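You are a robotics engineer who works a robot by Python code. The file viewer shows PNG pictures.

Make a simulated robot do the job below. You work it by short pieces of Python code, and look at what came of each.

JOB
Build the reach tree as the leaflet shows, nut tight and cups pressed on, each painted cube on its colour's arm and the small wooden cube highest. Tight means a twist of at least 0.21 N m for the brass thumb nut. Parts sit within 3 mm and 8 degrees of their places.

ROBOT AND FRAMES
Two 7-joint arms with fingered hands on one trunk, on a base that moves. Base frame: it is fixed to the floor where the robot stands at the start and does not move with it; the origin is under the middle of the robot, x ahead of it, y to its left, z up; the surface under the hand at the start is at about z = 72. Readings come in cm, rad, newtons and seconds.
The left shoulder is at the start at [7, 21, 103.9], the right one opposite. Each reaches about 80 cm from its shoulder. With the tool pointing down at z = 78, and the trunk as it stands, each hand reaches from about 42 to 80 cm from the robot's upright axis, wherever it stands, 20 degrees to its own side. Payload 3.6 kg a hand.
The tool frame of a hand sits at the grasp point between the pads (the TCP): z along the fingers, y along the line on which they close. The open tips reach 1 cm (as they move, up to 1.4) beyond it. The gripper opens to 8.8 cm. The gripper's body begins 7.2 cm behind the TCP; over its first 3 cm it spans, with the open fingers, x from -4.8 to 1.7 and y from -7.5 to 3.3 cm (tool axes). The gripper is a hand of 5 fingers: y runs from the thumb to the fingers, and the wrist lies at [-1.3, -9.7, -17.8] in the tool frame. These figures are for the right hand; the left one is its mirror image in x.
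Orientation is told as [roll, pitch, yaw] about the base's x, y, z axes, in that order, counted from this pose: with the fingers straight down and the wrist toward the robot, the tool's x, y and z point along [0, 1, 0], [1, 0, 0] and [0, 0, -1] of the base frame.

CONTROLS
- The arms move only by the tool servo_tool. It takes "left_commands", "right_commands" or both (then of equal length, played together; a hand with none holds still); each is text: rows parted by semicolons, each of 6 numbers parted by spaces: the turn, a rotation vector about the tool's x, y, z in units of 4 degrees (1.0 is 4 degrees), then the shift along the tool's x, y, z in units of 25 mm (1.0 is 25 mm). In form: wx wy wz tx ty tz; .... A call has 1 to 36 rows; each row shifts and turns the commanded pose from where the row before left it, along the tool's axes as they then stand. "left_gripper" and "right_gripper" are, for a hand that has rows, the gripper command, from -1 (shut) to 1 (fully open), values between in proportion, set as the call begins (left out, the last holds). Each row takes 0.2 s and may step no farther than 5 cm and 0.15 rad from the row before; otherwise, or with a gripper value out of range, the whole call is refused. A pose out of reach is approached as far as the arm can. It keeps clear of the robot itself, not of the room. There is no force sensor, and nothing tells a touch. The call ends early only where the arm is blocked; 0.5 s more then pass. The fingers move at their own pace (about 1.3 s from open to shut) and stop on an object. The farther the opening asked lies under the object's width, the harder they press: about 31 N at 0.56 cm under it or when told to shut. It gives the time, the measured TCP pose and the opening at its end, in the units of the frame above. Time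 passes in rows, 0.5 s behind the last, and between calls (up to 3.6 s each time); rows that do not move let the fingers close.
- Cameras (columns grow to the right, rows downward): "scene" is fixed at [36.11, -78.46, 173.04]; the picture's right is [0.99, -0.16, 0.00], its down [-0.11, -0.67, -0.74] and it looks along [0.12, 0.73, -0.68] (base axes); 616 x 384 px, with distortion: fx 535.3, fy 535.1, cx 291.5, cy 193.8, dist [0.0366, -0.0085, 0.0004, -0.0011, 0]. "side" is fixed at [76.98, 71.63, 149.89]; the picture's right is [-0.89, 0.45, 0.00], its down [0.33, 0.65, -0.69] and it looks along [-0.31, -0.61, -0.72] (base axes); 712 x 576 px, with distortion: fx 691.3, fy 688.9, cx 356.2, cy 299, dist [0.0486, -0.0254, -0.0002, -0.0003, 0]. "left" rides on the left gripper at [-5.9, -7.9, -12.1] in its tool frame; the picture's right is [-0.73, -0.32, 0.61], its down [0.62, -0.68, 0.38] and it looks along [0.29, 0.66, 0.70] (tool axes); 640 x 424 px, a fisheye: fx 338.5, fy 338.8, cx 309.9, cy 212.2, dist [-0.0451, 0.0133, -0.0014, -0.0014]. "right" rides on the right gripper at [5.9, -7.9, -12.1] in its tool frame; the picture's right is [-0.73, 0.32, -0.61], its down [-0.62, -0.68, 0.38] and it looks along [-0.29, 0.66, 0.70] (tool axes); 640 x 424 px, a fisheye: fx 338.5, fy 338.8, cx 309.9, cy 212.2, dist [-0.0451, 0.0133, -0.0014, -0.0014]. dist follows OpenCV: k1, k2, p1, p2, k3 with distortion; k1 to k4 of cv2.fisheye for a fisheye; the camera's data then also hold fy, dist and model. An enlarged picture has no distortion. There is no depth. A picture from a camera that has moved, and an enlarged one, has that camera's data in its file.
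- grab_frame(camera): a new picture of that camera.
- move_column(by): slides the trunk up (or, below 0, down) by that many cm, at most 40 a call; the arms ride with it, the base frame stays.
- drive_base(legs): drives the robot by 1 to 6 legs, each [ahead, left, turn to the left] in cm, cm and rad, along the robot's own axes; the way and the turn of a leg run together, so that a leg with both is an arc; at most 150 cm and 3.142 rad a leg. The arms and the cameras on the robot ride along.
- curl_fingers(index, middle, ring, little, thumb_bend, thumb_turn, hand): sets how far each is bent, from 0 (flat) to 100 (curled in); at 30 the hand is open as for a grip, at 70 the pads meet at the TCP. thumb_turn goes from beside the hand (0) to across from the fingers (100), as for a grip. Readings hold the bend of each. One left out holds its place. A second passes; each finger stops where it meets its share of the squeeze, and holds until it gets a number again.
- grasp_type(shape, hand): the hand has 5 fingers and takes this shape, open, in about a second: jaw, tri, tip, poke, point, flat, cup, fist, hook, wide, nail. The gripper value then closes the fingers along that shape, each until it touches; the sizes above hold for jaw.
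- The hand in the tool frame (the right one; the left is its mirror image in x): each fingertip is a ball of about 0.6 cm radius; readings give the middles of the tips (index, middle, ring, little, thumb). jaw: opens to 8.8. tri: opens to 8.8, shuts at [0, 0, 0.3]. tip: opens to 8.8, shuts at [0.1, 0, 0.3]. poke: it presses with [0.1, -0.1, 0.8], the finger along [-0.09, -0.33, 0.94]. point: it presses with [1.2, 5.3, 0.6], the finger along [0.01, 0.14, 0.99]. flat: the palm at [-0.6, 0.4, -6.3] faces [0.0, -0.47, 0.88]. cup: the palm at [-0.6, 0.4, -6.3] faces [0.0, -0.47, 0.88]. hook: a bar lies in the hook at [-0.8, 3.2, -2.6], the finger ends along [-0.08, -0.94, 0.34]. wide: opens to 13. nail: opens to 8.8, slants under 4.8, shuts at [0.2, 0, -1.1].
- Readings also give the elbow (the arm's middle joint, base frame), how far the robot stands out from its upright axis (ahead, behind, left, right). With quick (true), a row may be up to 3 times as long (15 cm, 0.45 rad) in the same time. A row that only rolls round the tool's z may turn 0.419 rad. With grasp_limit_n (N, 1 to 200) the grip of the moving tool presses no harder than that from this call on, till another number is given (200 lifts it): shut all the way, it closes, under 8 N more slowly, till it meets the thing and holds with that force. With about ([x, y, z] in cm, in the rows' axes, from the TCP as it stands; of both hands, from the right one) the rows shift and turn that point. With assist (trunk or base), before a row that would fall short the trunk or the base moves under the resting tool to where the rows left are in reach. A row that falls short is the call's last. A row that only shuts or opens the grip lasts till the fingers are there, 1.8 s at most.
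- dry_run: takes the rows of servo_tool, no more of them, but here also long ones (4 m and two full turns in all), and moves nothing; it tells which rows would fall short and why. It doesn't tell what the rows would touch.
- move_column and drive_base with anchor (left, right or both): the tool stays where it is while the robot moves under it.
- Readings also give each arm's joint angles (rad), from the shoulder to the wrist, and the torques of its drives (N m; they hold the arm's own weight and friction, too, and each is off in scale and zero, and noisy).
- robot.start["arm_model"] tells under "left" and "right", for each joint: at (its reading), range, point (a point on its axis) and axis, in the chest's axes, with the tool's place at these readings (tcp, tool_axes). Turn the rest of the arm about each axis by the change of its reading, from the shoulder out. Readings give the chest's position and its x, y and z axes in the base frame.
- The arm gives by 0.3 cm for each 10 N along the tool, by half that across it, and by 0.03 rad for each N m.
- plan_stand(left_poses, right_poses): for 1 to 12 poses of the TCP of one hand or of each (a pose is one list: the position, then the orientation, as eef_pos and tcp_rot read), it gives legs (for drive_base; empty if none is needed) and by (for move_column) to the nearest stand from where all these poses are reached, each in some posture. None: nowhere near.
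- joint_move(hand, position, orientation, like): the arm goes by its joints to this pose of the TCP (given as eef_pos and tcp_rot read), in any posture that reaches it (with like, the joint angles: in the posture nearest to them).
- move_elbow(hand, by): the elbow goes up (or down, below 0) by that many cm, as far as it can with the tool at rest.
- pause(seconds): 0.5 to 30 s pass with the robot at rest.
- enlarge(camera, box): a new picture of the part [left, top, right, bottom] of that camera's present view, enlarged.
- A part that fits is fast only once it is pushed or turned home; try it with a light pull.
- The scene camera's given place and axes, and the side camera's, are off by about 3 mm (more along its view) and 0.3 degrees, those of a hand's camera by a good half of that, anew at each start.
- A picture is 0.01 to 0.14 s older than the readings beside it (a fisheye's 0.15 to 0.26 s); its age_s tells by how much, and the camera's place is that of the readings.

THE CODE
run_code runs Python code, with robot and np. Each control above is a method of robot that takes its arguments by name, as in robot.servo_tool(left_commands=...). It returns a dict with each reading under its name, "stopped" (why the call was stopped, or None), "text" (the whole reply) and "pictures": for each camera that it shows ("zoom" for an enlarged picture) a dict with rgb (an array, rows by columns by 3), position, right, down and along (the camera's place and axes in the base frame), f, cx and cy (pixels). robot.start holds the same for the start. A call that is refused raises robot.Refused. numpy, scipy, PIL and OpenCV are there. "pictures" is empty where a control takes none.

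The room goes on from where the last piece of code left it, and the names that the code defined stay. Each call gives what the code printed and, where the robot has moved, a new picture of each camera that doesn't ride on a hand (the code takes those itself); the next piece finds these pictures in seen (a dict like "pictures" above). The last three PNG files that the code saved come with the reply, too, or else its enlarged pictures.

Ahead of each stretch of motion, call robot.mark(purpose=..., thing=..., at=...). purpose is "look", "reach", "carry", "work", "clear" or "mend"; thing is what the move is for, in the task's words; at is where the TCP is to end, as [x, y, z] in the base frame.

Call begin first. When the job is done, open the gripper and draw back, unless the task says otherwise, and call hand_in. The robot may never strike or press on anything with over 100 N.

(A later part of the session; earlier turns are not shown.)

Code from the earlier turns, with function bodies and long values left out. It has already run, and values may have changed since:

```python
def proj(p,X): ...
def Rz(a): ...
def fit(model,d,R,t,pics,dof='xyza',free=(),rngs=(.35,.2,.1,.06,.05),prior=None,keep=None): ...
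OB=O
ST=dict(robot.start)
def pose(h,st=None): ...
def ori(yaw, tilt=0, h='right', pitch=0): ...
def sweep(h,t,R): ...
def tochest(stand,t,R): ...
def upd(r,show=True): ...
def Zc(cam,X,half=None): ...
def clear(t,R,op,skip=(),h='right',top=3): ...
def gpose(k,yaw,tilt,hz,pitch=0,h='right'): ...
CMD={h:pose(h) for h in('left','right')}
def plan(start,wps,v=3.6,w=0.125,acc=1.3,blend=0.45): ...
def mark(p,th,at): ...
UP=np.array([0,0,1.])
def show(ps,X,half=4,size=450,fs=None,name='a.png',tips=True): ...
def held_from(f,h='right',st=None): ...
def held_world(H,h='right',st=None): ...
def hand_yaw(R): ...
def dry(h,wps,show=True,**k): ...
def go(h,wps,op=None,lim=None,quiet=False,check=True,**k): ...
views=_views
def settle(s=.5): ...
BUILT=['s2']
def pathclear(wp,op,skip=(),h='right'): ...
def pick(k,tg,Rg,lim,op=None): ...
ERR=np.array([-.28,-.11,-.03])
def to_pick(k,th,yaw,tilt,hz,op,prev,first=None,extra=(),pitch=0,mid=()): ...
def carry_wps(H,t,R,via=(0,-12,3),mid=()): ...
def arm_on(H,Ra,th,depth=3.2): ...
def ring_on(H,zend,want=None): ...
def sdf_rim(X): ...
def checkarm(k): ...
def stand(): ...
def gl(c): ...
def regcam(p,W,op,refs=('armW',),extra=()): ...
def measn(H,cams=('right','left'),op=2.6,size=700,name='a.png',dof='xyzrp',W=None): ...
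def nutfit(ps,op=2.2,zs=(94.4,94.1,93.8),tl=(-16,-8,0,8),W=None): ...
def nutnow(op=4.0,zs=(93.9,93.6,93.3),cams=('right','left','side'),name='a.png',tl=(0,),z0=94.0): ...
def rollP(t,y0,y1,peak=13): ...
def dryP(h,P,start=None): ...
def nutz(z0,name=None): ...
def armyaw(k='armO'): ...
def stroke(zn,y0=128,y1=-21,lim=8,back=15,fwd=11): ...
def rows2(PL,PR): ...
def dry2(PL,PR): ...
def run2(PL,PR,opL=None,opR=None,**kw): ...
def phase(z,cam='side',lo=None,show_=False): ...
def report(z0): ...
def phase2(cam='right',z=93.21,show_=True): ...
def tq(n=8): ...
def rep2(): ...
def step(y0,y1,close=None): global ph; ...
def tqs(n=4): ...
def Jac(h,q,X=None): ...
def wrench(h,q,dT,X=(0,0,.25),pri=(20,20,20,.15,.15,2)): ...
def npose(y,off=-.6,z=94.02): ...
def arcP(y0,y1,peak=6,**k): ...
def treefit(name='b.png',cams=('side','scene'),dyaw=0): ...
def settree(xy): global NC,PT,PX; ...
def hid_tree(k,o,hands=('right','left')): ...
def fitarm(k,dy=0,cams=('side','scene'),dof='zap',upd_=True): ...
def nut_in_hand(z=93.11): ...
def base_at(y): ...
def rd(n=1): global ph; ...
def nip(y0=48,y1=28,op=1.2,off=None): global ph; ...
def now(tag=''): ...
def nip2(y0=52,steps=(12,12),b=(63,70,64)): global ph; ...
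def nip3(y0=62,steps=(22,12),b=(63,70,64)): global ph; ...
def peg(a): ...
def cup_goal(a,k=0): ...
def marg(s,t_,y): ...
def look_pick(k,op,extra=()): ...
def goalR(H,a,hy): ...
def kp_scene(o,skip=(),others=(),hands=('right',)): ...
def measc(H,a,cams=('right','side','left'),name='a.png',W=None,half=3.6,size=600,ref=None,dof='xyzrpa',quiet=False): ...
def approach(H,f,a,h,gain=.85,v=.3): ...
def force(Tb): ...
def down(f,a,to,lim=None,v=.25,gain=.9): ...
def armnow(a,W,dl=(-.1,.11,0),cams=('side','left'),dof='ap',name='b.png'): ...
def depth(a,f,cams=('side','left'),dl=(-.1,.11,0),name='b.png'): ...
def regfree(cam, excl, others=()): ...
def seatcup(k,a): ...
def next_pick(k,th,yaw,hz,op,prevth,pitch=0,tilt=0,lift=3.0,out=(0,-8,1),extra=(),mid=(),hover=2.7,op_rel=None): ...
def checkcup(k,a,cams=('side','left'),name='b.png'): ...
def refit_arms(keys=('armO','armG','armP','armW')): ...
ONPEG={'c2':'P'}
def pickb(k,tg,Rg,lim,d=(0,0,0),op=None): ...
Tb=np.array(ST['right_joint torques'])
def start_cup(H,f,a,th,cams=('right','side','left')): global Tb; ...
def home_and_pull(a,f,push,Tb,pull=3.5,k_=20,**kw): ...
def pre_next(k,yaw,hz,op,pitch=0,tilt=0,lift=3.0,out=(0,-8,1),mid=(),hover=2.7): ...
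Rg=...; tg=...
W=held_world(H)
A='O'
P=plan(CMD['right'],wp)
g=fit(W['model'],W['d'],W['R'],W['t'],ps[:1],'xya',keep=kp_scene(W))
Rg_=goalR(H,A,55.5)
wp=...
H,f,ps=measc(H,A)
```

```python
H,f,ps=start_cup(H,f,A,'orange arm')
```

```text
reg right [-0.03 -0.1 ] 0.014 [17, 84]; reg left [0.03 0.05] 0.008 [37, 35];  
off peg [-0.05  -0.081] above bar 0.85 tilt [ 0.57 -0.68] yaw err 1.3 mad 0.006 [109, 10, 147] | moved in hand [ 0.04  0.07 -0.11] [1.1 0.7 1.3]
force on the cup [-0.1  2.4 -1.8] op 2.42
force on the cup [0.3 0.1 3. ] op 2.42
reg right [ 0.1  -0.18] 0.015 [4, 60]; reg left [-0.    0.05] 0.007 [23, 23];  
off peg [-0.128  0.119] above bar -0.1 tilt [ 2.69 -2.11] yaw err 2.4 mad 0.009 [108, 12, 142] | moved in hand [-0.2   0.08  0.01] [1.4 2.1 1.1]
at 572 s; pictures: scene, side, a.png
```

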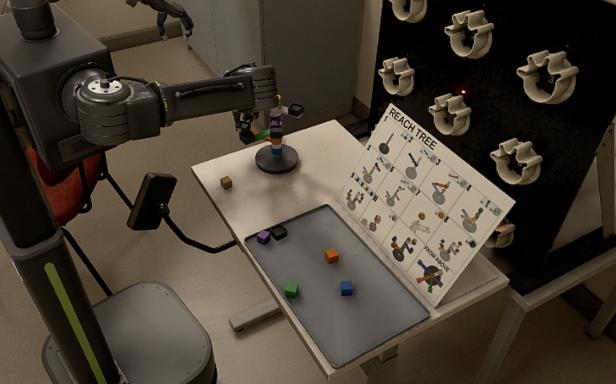

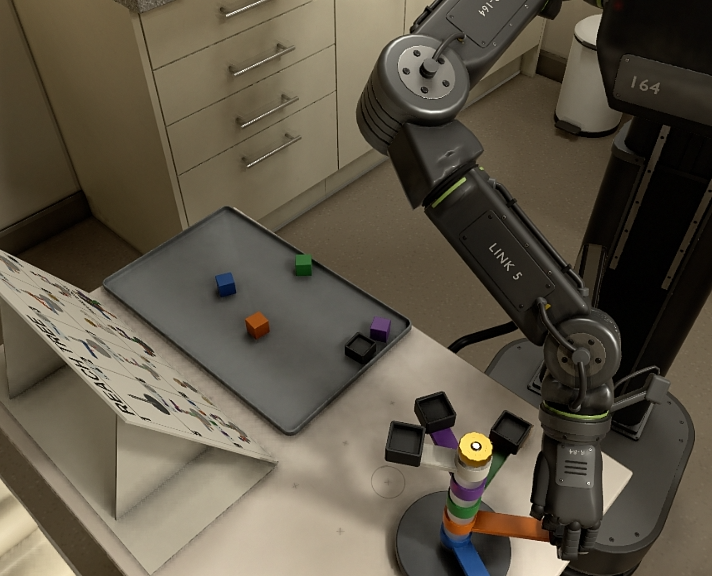

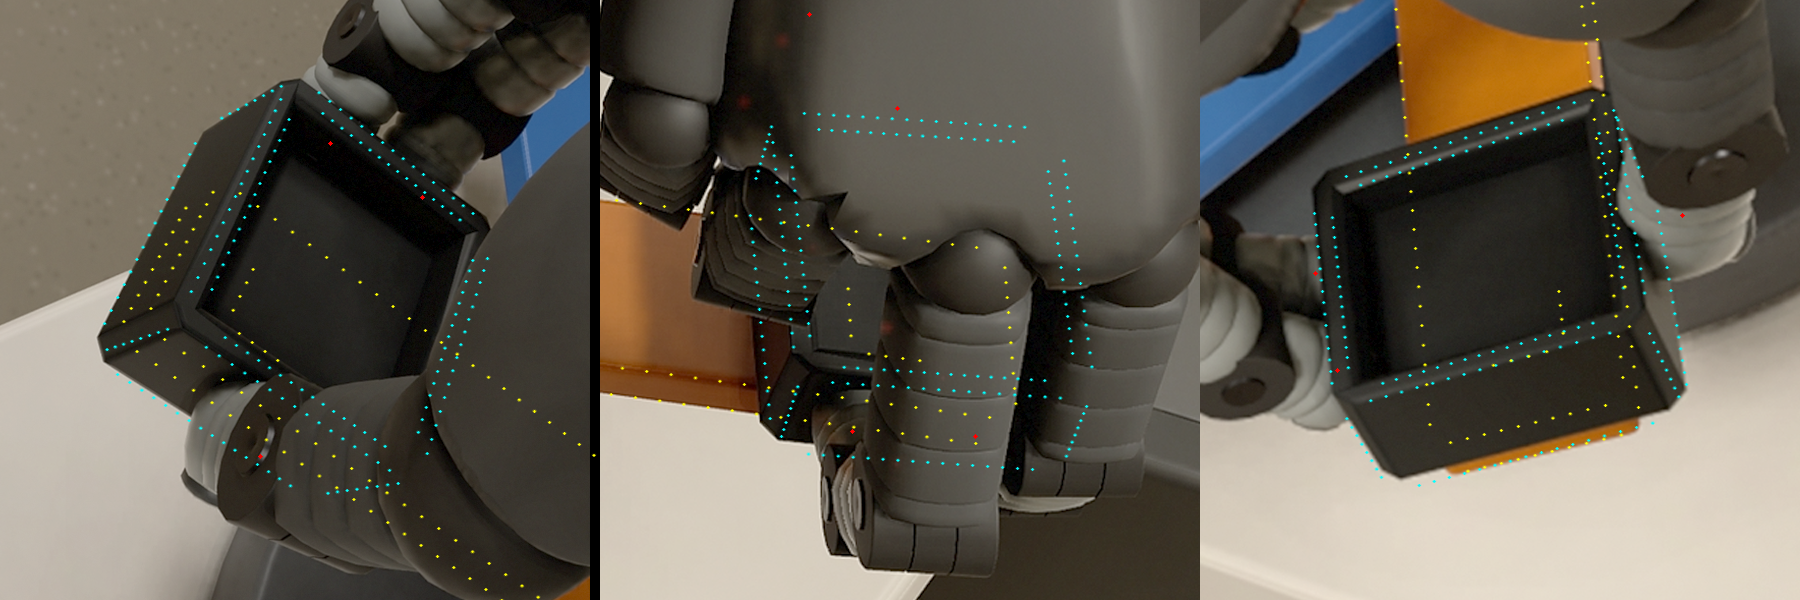

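```python
for dz in (.1,.3):
    H_,f_,ps=measc(None,A,cams=('left','side'),W=dict(f,t=peg(A)+[0,0,dz],R=goalR(H,A,55.5)),name='a.png')
print(pose('right')[0],CMD['right'][0])
```

```text
reg left [-0.01  0.05] 0.008 [23, 23];  
off peg [-0.023  0.027] above bar -0.02 tilt [ 0.31 -0.52] yaw err 1.7 mad 0.009 [146, 10] | moved in hand [-0.02  0.03 -0.12] [0.5 0.3 1.7]
reg left [-0.    0.06] 0.006 [20, 20];  
off peg [-0.321  0.165] above bar 0.33 tilt [ 3.88 -5.07] yaw err 3.0 mad 0.005 [128, 3] | moved in hand [-0.32  0.16  0.03] [5.2 3.7 3.1]
[42.95 52.74 81.52] [43.3762742  52.93171345 81.61161136]
at 572 s; pictures: a.png
```

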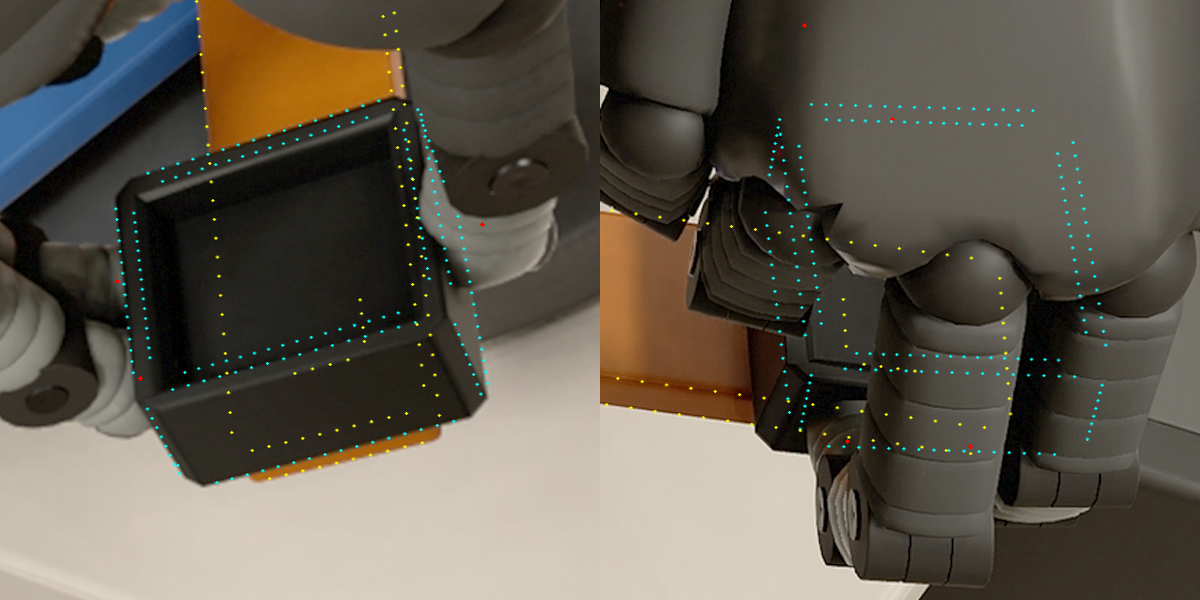

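```python
f=dict(f,t=peg(A),R=goalR(H,A,55.5))
H,f,ps,w_=home_and_pull(A,f,.6,Tb)
```

```text
force on the cup [ 0.3  2.7 -7.7] op 2.4
force on the cup [  1.1   3.1 -11.6] op 2.43
force on the cup [ 0.  -3.7  2.2] op 2.33
force on the cup [ 0.2 -3.5  1.5] op 2.32
reg right [-0.02  0.02] 0.009 [9, 85]; reg left [-0.03 -0.01] 0.008 [21, 21];  
off peg [-0.142  0.16 ] above bar -0.19 tilt [ 5.48 -3.82] yaw err 1.6 mad 0.012 [108, 7, 130] | moved in hand [-0.14  0.16 -0.21] [3.9 5.4 1.6]
at 575 s; pictures: scene, side, a.png
```

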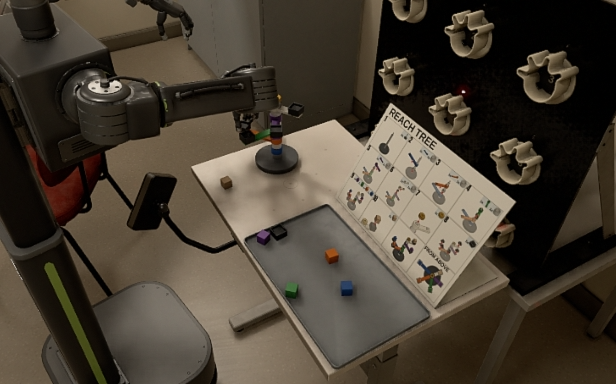

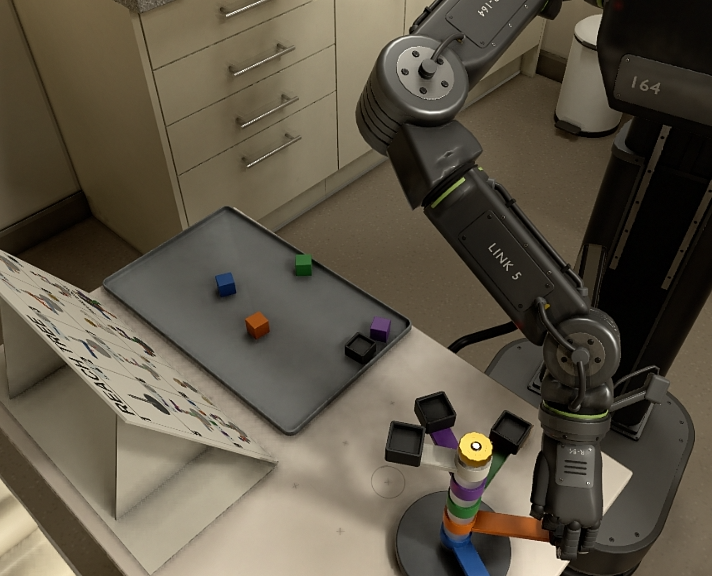

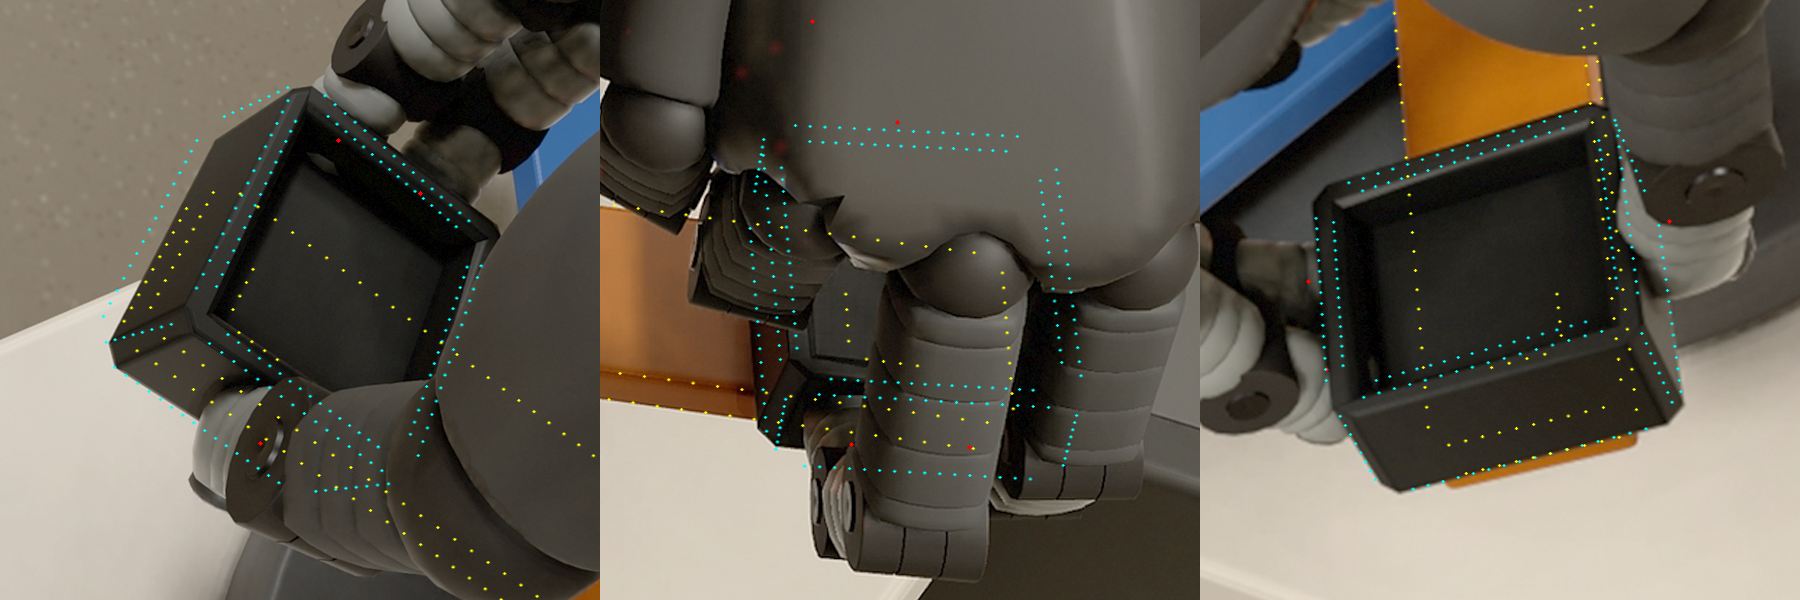

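```python
Wf=dict(f,t=peg(A)+[0,0,.02],R=goalR(H,A,55.5))
_=measc(None,A,cams=('left','side'),W=Wf,dof='xyza',name=None)
t1,R1=CMD['right'];mark('work','light pull on the cup',pose('right')[0]+[0,0,.15])
go('right',[(t1+.2*UP,R1,.3)],quiet=True);force(Tb);settle();force(Tb)
H,f,ps=measc(None,A,cams=('right','left','side'),W=Wf,dof='xyza');print(pose('right')[0],CMD['right'][0])
```

```text
reg left [-0.03 -0.01] 0.009 [21, 22];  
off peg [0.002 0.072] above bar -0.26 tilt [0. 0.] yaw err 1.3 mad 0.008 [139, 7] | moved in hand [ 0.    0.07 -0.28] [0.  0.  1.3]
force on the cup [ 0.2 -5.1  6.6] op 2.28
force on the cup [-0.1 -3.2  5. ] op 2.31
reg right [ 0.08 -0.17] 0.017 [3, 62]; reg left [-0.09  0.02] 0.008 [21, 22];  
off peg [-0.176  0.127] above bar 0.03 tilt [0. 0.] yaw err 1.4 mad 0.008 [115, 144, 11] | moved in hand [-0.18  0.13  0.01] [0.  0.  1.4]
[42.87 52.73 81.59] [43.3762742  52.93171345 81.75411136]
at 576 s; pictures: scene, side, a.png
```

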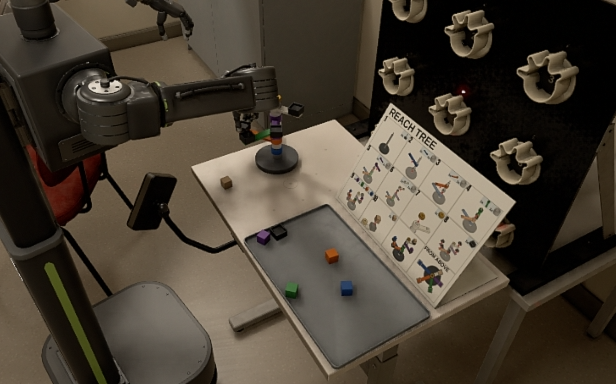

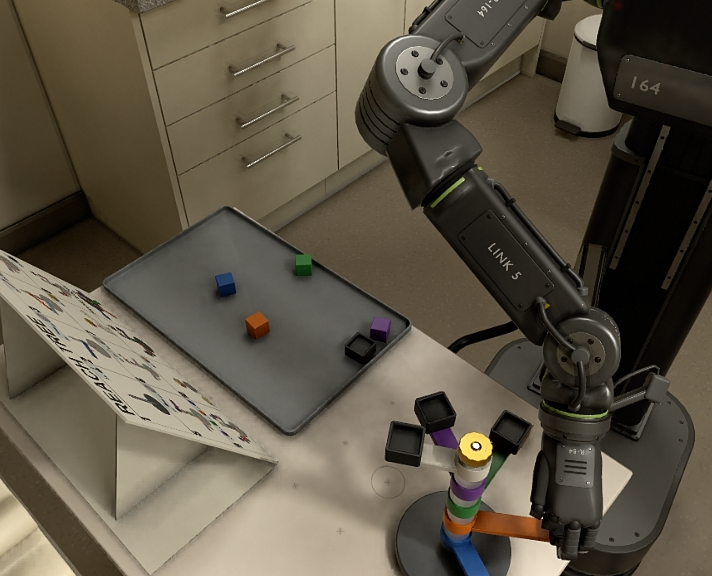

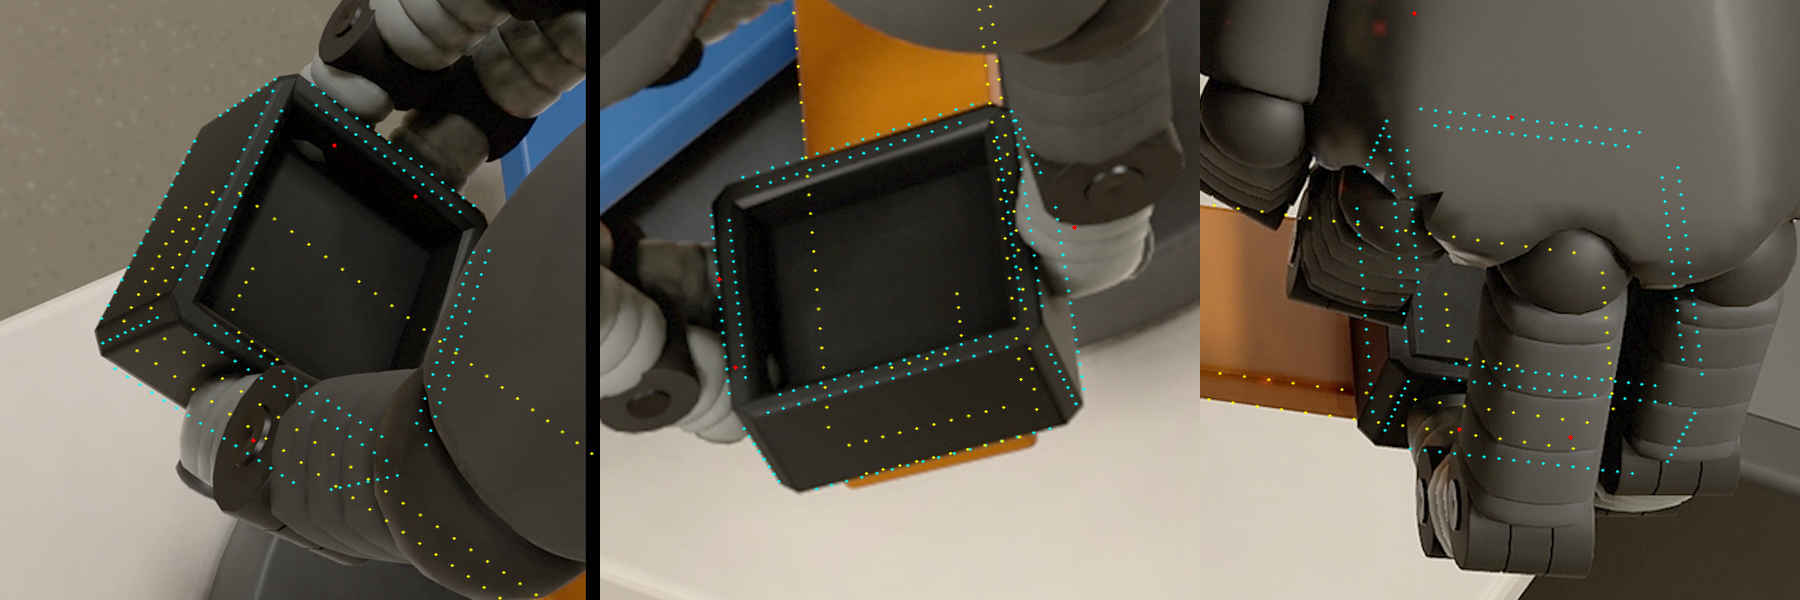

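```python
seatcup('c4','O');ONPEG['c4']='O'
s0=stand();print(s0)
def margR(s,t_,R_):
    r=sweep('right',*tochest(s,t_,R_))
    if r is None: return -1
    Q,mg,El,Wr=r;ok=((El[:,1]*-1>21)|((El[:,0]>19)&(El[:,1]*-1>5)))&(El[:,2]+s[3]>98);return np.where(ok,mg[0],-1).max()
T=[('c1 116',*gpose('c1',116,0,1.3,8)),('c1 26',*gpose('c1',26,0,1.3,0)),('c1 -64',*gpose('c1',-64,0,1.3,0)),('B -3.5',peg('B')+[0,0,1.5],ori(-3.5,0)),('B -3.5 p8',peg('B')+[0,0,1.5],ori(-3.5,0,pitch=8)),('B hi',peg('B')+[0,0,8],ori(-3.5,0))]
for k,ys in (('cubeP',(47,-43)),('cubeG',(-24,66)),('cubeO',(13,)),('cubeB',(-6,)),('cubeW',(25,115,-65))):
    for y in ys: T.append((f'{k} {y}',*gpose(k,y,0,1.8)))
for a,ys in (('P',(-6.6,83.4)),('G',(26,)),('O',(55.5,)),('W',(50.4,-39.6))):
    for y in ys: T.append((f'put{a} {y}',peg(a)+[0,0,2.8],ori(y,0)))
for n,t_,R_ in T:
    print(n.ljust(12),[round(float(margR([s0[0],s0[1],s0[2]+d,s0[3]],t_,R_)),2) for d in (0,8,12,16,20)])
```

```text
[0.11, 20.75, np.float64(29.507326449237397), 119.37]
c1 116       [0.6, 0.62, 0.62, 0.6, 0.43]
c1 26        [0.47, 0.41, 0.39, 0.37, 0.36]
c1 -64       [-0.06, -0.05, -0.05, -0.02, 0.02]
B -3.5       [-1.0, -1.0, 0.29, 0.3, 0.29]
B -3.5 p8    [-1.0, 0.1, 0.25, 0.23, 0.23]
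B hi         [-1.0, 0.23, 0.26, 0.25, 0.24]
cubeP 47     [0.4, 0.36, 0.34, 0.31, 0.28]
cubeP -43    [-0.05, -0.09, -0.08, -0.07, -0.05]
cubeG -24    [0.32, 0.31, 0.33, 0.3, 0.29]
cubeG 66     [0.47, 0.37, 0.33, 0.3, 0.27]
cubeO 13     [0.79, 0.74, 0.72, 0.49, 0.43]
cubeB -6     [0.81, 0.66, 0.55, 0.49, 0.44]
cubeW 25     [0.13, 0.09, 0.05, 0.02, 0.01]
cubeW 115    [0.8, 0.69, 0.64, 0.6, 0.55]
cubeW -65    [-0.07, 0.03, 0.08, 0.11, 0.11]
putP -6.6    [0.21, 0.14, 0.12, 0.1, 0.05]
putP 83.4    [0.73, 0.62, 0.56, 0.51, 0.46]
putG 26      [0.28, 0.22, 0.19, 0.15, 0.13]
putO 55.5    [0.57, 0.51, 0.5, 0.49, 0.46]
putW 50.4    [0.6, 0.58, 0.57, 0.56, 0.51]
putW -39.6   [0.08, 0.06, 0.07, 0.03, 0.03]
at 576 s; pictures: none, as the robot has not moved
```

```python
pl=robot.grab_frame(camera='left')['pictures']['left'];B0=np.array([s0[0],s0[1],0]);Rb=Rz(14)
p2=dict(pl,position=B0+Rb@(pl['position']-B0),right=Rb@pl['right'],down=Rb@pl['down'],along=Rb@pl['along'])
for a in 'BOGPW': print(a,np.round(proj(pl,peg(a))),np.round(proj(p2,peg(a))),round(np.linalg.norm(pl['position']-peg(a))),round(np.linalg.norm(p2['position']-peg(a))))
print(pl['position'],p2['position'])
for pit in (0,6,8,10,12):
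  for op in (4.3,4.1):
    print(pit,op,clear(*gpose('c1',116.2,0,1.35,pit),op,['c1']))
pre_next('c1',116.2,1.35,4.3,pitch=8,lift=4.5,out=(-3,-2,4),mid=[(np.array([38,38,91.]),ori(75,0)),(np.array([43,24,86.]),ori(100,0))])
```

```text
B [394. 162.] [427.  84.] 53 60
O [455. 157.] [478.  82.] 44 51
G [499.  87.] [523.  30.] 44 52
P [468.  29.] [504. -19.] 48 57
W [411.  13.] [456. -39.] 49 58
[ 18.45  60.26 116.26] [  8.34688952  63.52323171 116.26      ]
0 4.3 [('rim', -0.18), ('cubeP', 2.38), ('cubeO', 9.94)]
0 4.1 [('rim', -0.18), ('cubeP', 2.35), ('cubeO', 9.94)]
6 4.3 [('rim', 0.11), ('cubeP', 2.37), ('cubeO', 8.79)]
6 4.1 [('rim', 0.1), ('cubeP', 2.33), ('cubeO', 8.79)]
8 4.3 [('rim', 0.2), ('cubeP', 2.36), ('cubeO', 8.4)]
8 4.1 [('rim', 0.19), ('cubeP', 2.33), ('cubeO', 8.4)]
10 4.3 [('rim', 0.3), ('cubeP', 2.35), ('cubeO', 8.01)]
10 4.1 [('rim', 0.28), ('cubeP', 2.32), ('cubeO', 8.01)]
12 4.3 [('rim', 0.39), ('cubeP', 2.34), ('cubeO', 7.61)]
12 4.1 [('rim', 0.38), ('cubeP', 2.31), ('cubeO', 7.61)]
19 [([43.0, 53.0, 83.0], ('c4', 0.31)), ([43.0, 53.0, 84.0], ('c4', 1.41)), ([43.0, 53.0, 85.0], ('c4', 2.61)), ([42.0, 52.0, 87.0], ('c4', 4.32)), ([41.0, 51.0, 90.0], ('nut', 5.47)), ([40.0, 47.0, 90.0], ('c5', 5.02)), ([39.0, 44.0, 91.0], ('c5', 4.63)), ([39.0, 40.0, 91.0], ('c5', 4.0)), ([39.0, 37.0, 90.0], ('c5', 4.22)), ([40.0, 33.0, 89.0], ('c5', 4.87)), ([41.0, 30.0, 88.0], ('c5', 6.35)), ([42.0, 27.0, 87.0], ('c2', 8.24)), ([43.0, 24.0, 86.0], ('c2', 9.85)), ([45.0, 21.0, 84.0], ('cubeP', 8.87)), ([47.0, 18.0, 83.0], ('cubeP', 7.13)), ([48.0, 16.0, 81.0], ('c1', 5.47)), ([48.0, 16.0, 79.0], ('c1', 3.67)), ([48.0, 16.0, 78.0], ('c1', 2.23)), ([48.0, 16.0, 77.0], ('c1', 1.46))]
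True
at 576 s; pictures: scene, side
```

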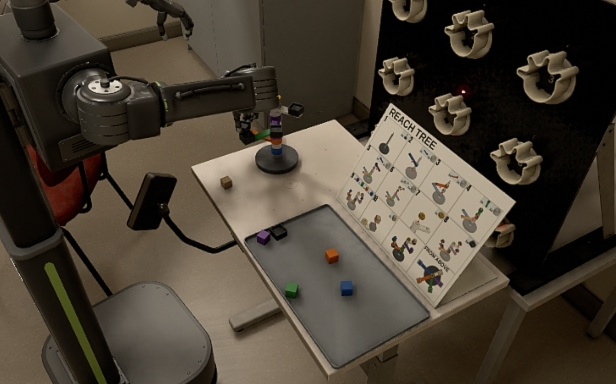

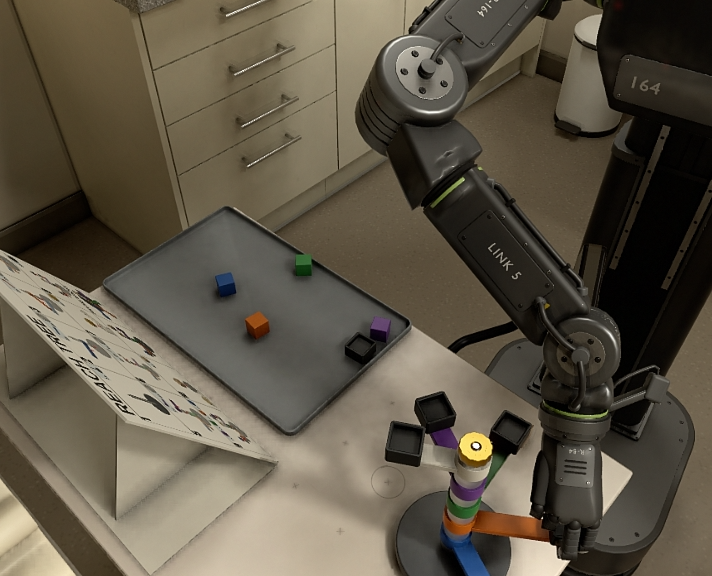

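```python
tg,Rg=next_pick('c1','fifth cup',116.2,1.42,4.3,'cup on the orange arm',pitch=5,lift=4.5,out=(-3,-2,4),mid=[(np.array([38,38,91.]),ori(75,0)),(np.array([43,24,86.]),ori(100,0))],extra=('cubeP',))
refit_arms(('armO',));BUILT.remove('c4')
f4=checkcup('c4','O',cams=('side','scene','left'));BUILT.append('c4')
```

```text
least room [('c4', 0.13), ('c4', 1.37), ('c1', 1.7)]
right t=582.6 [48.01 15.94 76.97] err [-0.27 -0.04  0.18] [-0.19  0.24  0.44] open 4.34 q [1.264, 1.178, -2.032, 1.642, 2.436, -0.654, -1.766] chest z 119.21
[0.   0.08 2.9 ] elbow [41.53, -11.49, 113.56]
right [ 0.03 -0.06  0.  ] -0.3 0.01 [125]
side [ 0.01 -0.01  0.  ] 0.3 0.011 [112, 137]
armO 144.8 [-0.01 -0.  ] 0.006 [163]; 
reg left [-0.06 -0.03] 0.014 [49, 133];  
off peg [-0.015  0.022] above bar -0.01 tilt [-0.08  0.07] yaw err 1.4 mad 0.008 [177, 151, 172] | moved in hand [-0.02  0.02 -0.01] [-0.1 -0.1  1.4]
at 583 s; pictures: scene, side, a.png, b.png
```

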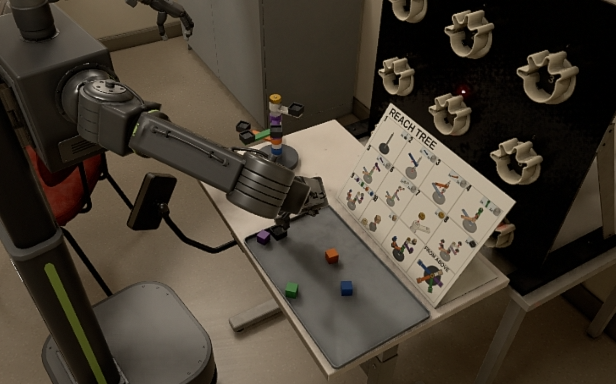

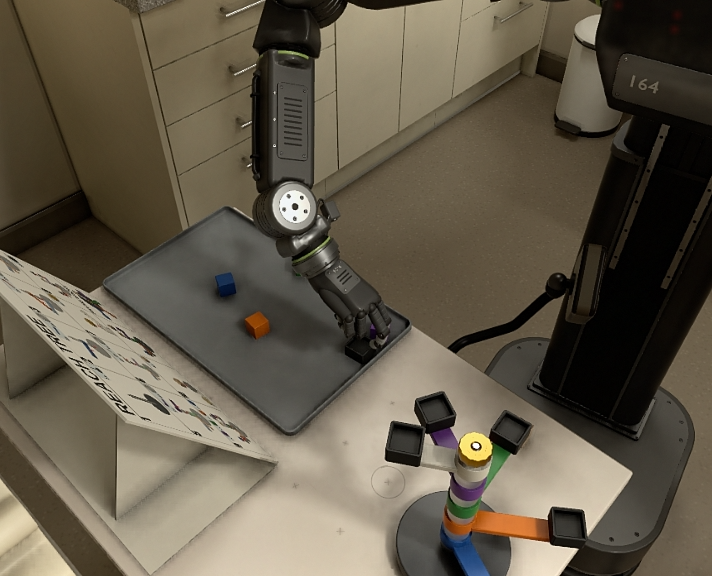

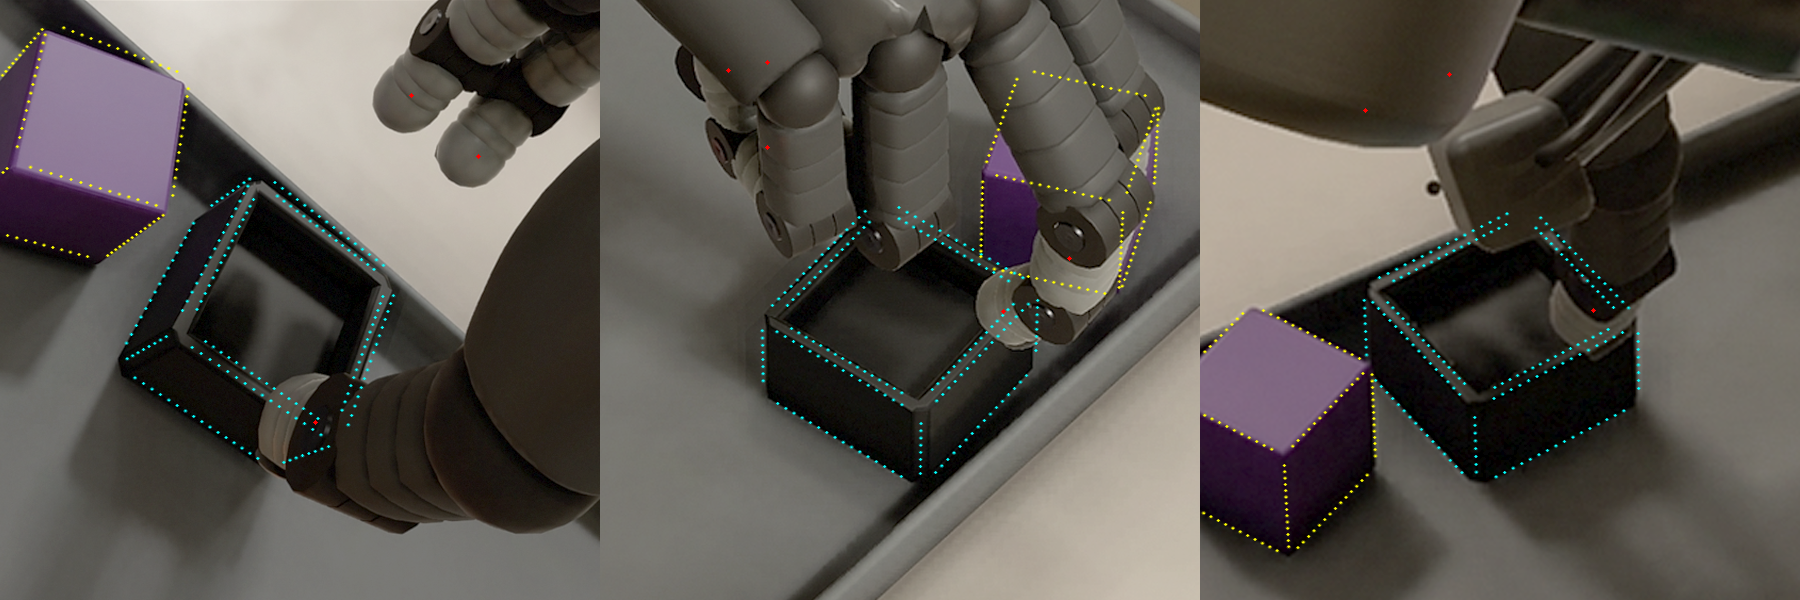

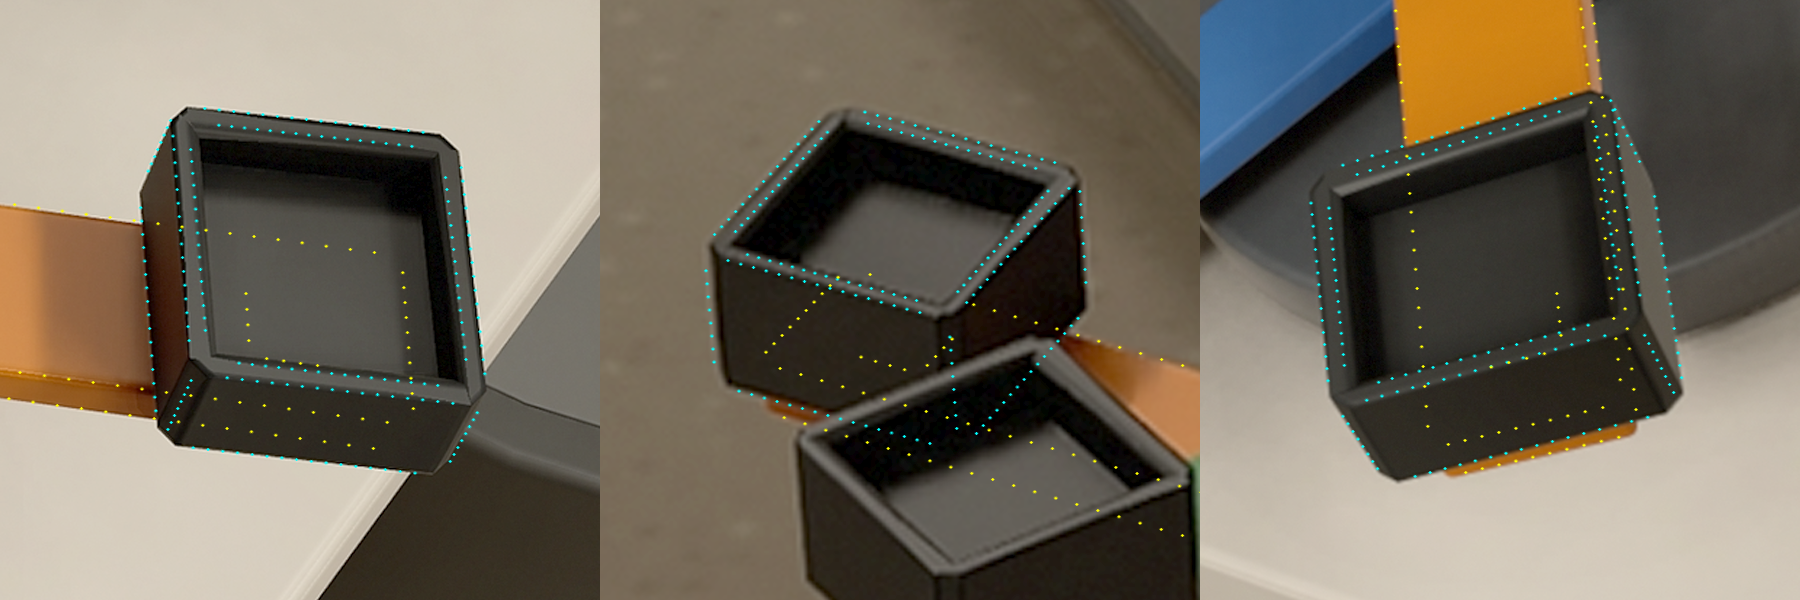

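```python
o=OB['armB'];L=o['d']['L']
psb=views(o['t']+o['R']@[L*.5,0,.7],L*.5+2.2,('side','left'),name=None)
psb=[Zc('side',o['t']+o['R']@[3.5,0,.7],4)]+[p for p in psb if p['cam']=='left']
# register the left picture on the orange arm and the base
pl_=psb[-1];oo=OB['armO'];g=fit(oo['model'],oo['d'],oo['R'],oo['t'],[Zc('left',oo['t']+oo['R']@[5,0,.7],8)],'xy',rngs=(.35,.2,.1,.06,.05),keep=kp_scene(oo,['armO']));d=g['t']-oo['t'];print(d.round(2))
psb[-1]=dict(pl_,position=pl_['position']-d)
for sub in (psb[:1],psb[1:],psb):
    g_=fit(o['model'],o['d'],o['R'],o['t'],sub,'xya',rngs=(.4,.3,.2,.1,.06),keep=kp_scene(o,['armB']));print(g_['t'].round(2),round(g_['yaw'],2),(g_['t']+g_['R']@[L,0,.8]-peg('B')).round(2),g_['mad'],g_['n'])
show(psb,o['t']+o['R']@[L*.5,0,.7],L*.5+2.2,700,[g_],'b.png')
mark('reach','fifth cup',tg);H=pick('c1',tg+[.02,-.04,0],Rg,9)
W=held_world(H);ps=views(W['t']+[0,0,1],4,size=600,f=[W],cams=('right','side','scene'))
```

```text
[-0.05 -0.03  0.  ]
[51.84 46.37 75.58] 85.72 [ 0.17 -0.01  0.  ] 0.005692324002922506 [102]
[51.8  46.42 75.58] 85.86 [0.1  0.04 0.  ] 0.00788986053030997 [163]
[51.85 46.38 75.58] 86.14 [0.08 0.   0.  ] 0.01486991418135707 [102, 164]
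at grasp [ 0.05 -0.1   0.04]
right t=585.6 [48.07 15.72 74.1 ] err [-0.23 -0.14  0.21] [0.07 0.05 0.24] open 2.9 q [1.159, 1.126, -1.986, 1.552, 2.484, -0.641, -1.854] chest z 119.21
  tips [[0.66, 2.1, 0.45], [-0.82, 2.06, 0.29], [-2.01, -0.63, -4.91], [-2.98, -0.68, -5.4], [-0.02, -2.15, 0.12]] [56.0, 57.0, 97.0, 98.0, 57.0, 100.0]
at 586 s; pictures: scene, side, b.png, a.png
```

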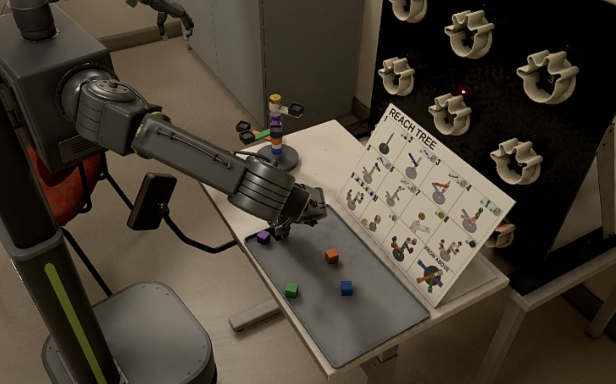

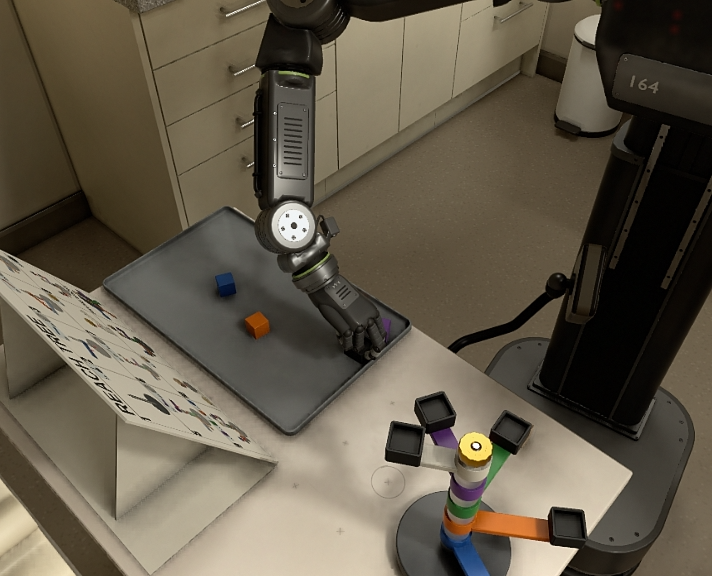

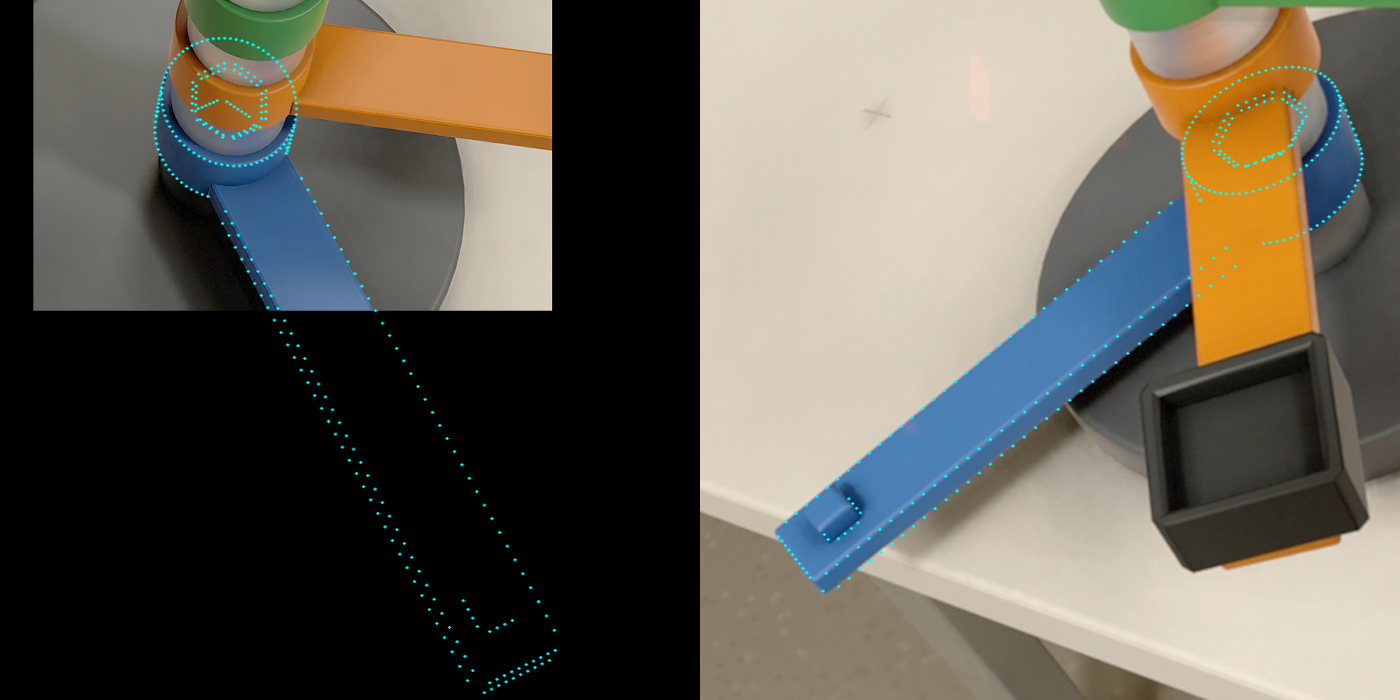

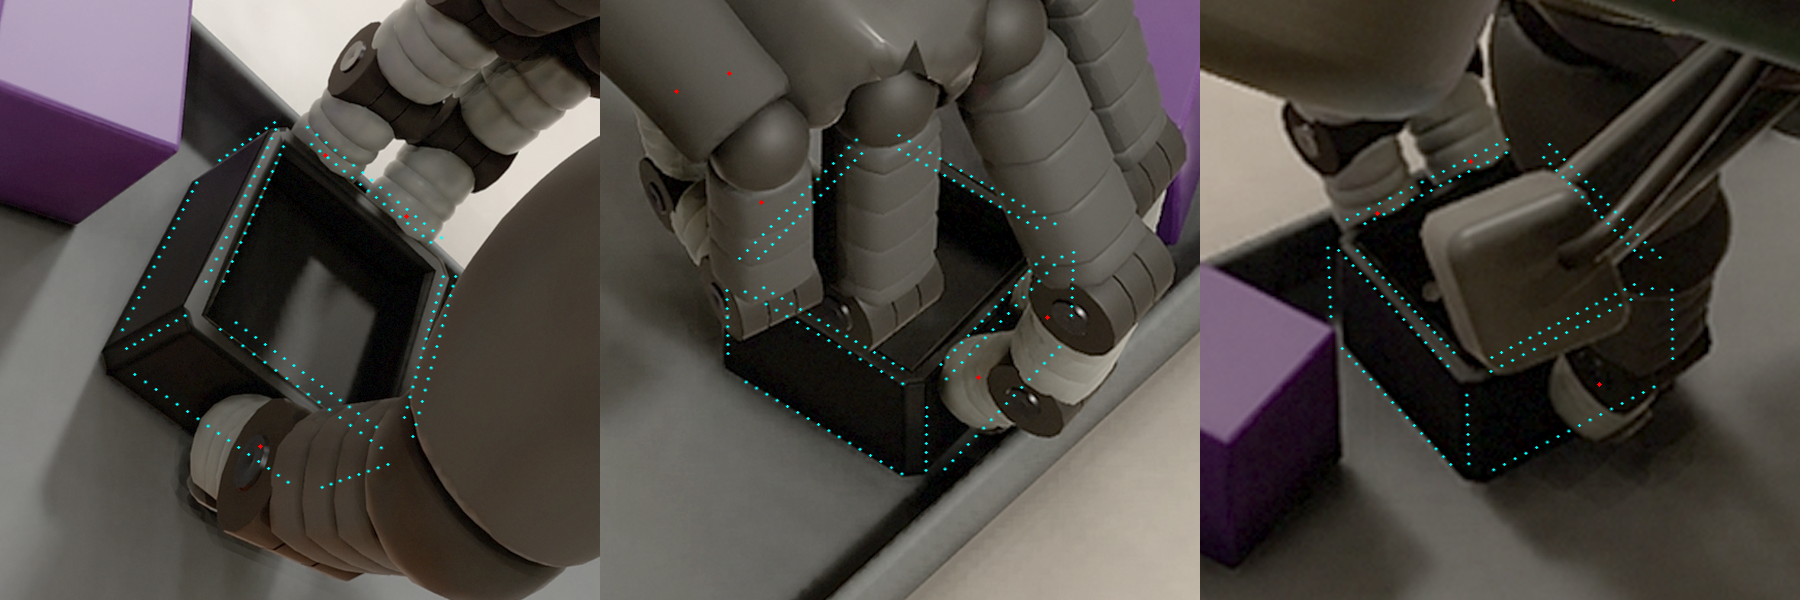

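```python
OB['armB']=dict(OB['armB'],t=np.array([51.83,46.38,75.58]),R=Rz(85.85))
g=fit(W['model'],W['d'],W['R'],W['t'],ps[:1],'xya',keep=kp_scene(W));print((g['t']-W['t']).round(2),g['mad'],g['n'])
H=held_from(dict(W,t=g['t'],R=g['R']));A='B'
t1,R1=CMD['right'];tw=np.array([43.5,25.5,91.])
wp=[(t1+3*UP,R1,1.5),(t1+7*UP,R1),(tw,ori(55,0,pitch=5))]
pathclear(wp,3.4)
for d in (0,5,10,14,17): print(d,clear(B0+Rz(d)@(tw-B0),ori(55+d,0,pitch=5),3.4,top=1),round(float(margR([s0[0],s0[1],s0[2],s0[3]],tw,ori(55,0,pitch=5))),2))
mark('carry','fifth cup',peg('B')+[0,0,2.8]);go('right',wp)
e0=pose('right')[0]-CMD['right'][0];Re=pose('right')[1].T@CMD['right'][1];tl=pose('left')[0]
r=upd(robot.drive_base(legs=[[0,0,0.245]],anchor='left'));print(r['stopped'],ST['robot x, y, heading'],pose('right')[0],hand_yaw(pose('right')[1]),pose('left')[0]-tl)
print(r['text'][:600])
CMD['right']=(pose('right')[0]-Rz(14)@e0,pose('right')[1]@Re);CMD['left']=pose('left')
```

```text
[ 0.01 -0.28  0.  ] 0.011202036627573552 [138]
least room [('rim', 0.83), ('rim', 2.22), ('cubeP', 3.76)]
0 [('c2', 9.18)] 0.07
5 [('c2', 6.1)] 0.07
10 [('c2', 4.9)] 0.07
14 [('c5', 4.88)] 0.07
17 [('c5', 4.5)] 0.07
right t=589.0 [43.41 25.42 91.22] err [-0.09 -0.08  0.22] [0.01 0.14 0.41] open 2.85 q [1.37, 1.239, -1.84, 2.449, 0.497, -0.904, 1.126] chest z 119.24
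None [-0.0, 20.41, 0.766] [40.85 35.81 91.21] 69.6716678879081 [ 0.07  0.02 -0.04]
clock: 591.6
left_eef_pos: [26.69, 65.8, 104.27]
left_tcp_rot: [0.001, 0.003, -0.053]
left_opening: 4.48
left_shape: jaw
left_bend: [49.0, 49.0, 49.0, 49.0, 50.0, 100.0]
left_fingertips: [[-0.47, 2.92, 0.32], [1.03, 2.91, 0.37], [2.29, 2.85, -0.05], [3.57, 3.13, -0.98], [-0.04, -3.05, 0.28]]
left_joint angles: [1.093, 0.862, -0.871, 1.983, 1.304, -1.344, 0.148]
left_joint torques: [12.22, 1.97, 4.87, 0.74, 0.11, 0.49, -0.04]
left_elbow: [-9.87, 70.3, 111.33]
right_eef_pos: [40.85, 35.81, 91.21]
right_tcp_rot: [0.003, -0.087, 1.216]
right_opening: 2.85
right_shape: tri
right_bend: [57.0, 57.0,
at 592 s; pictures: scene, side
```

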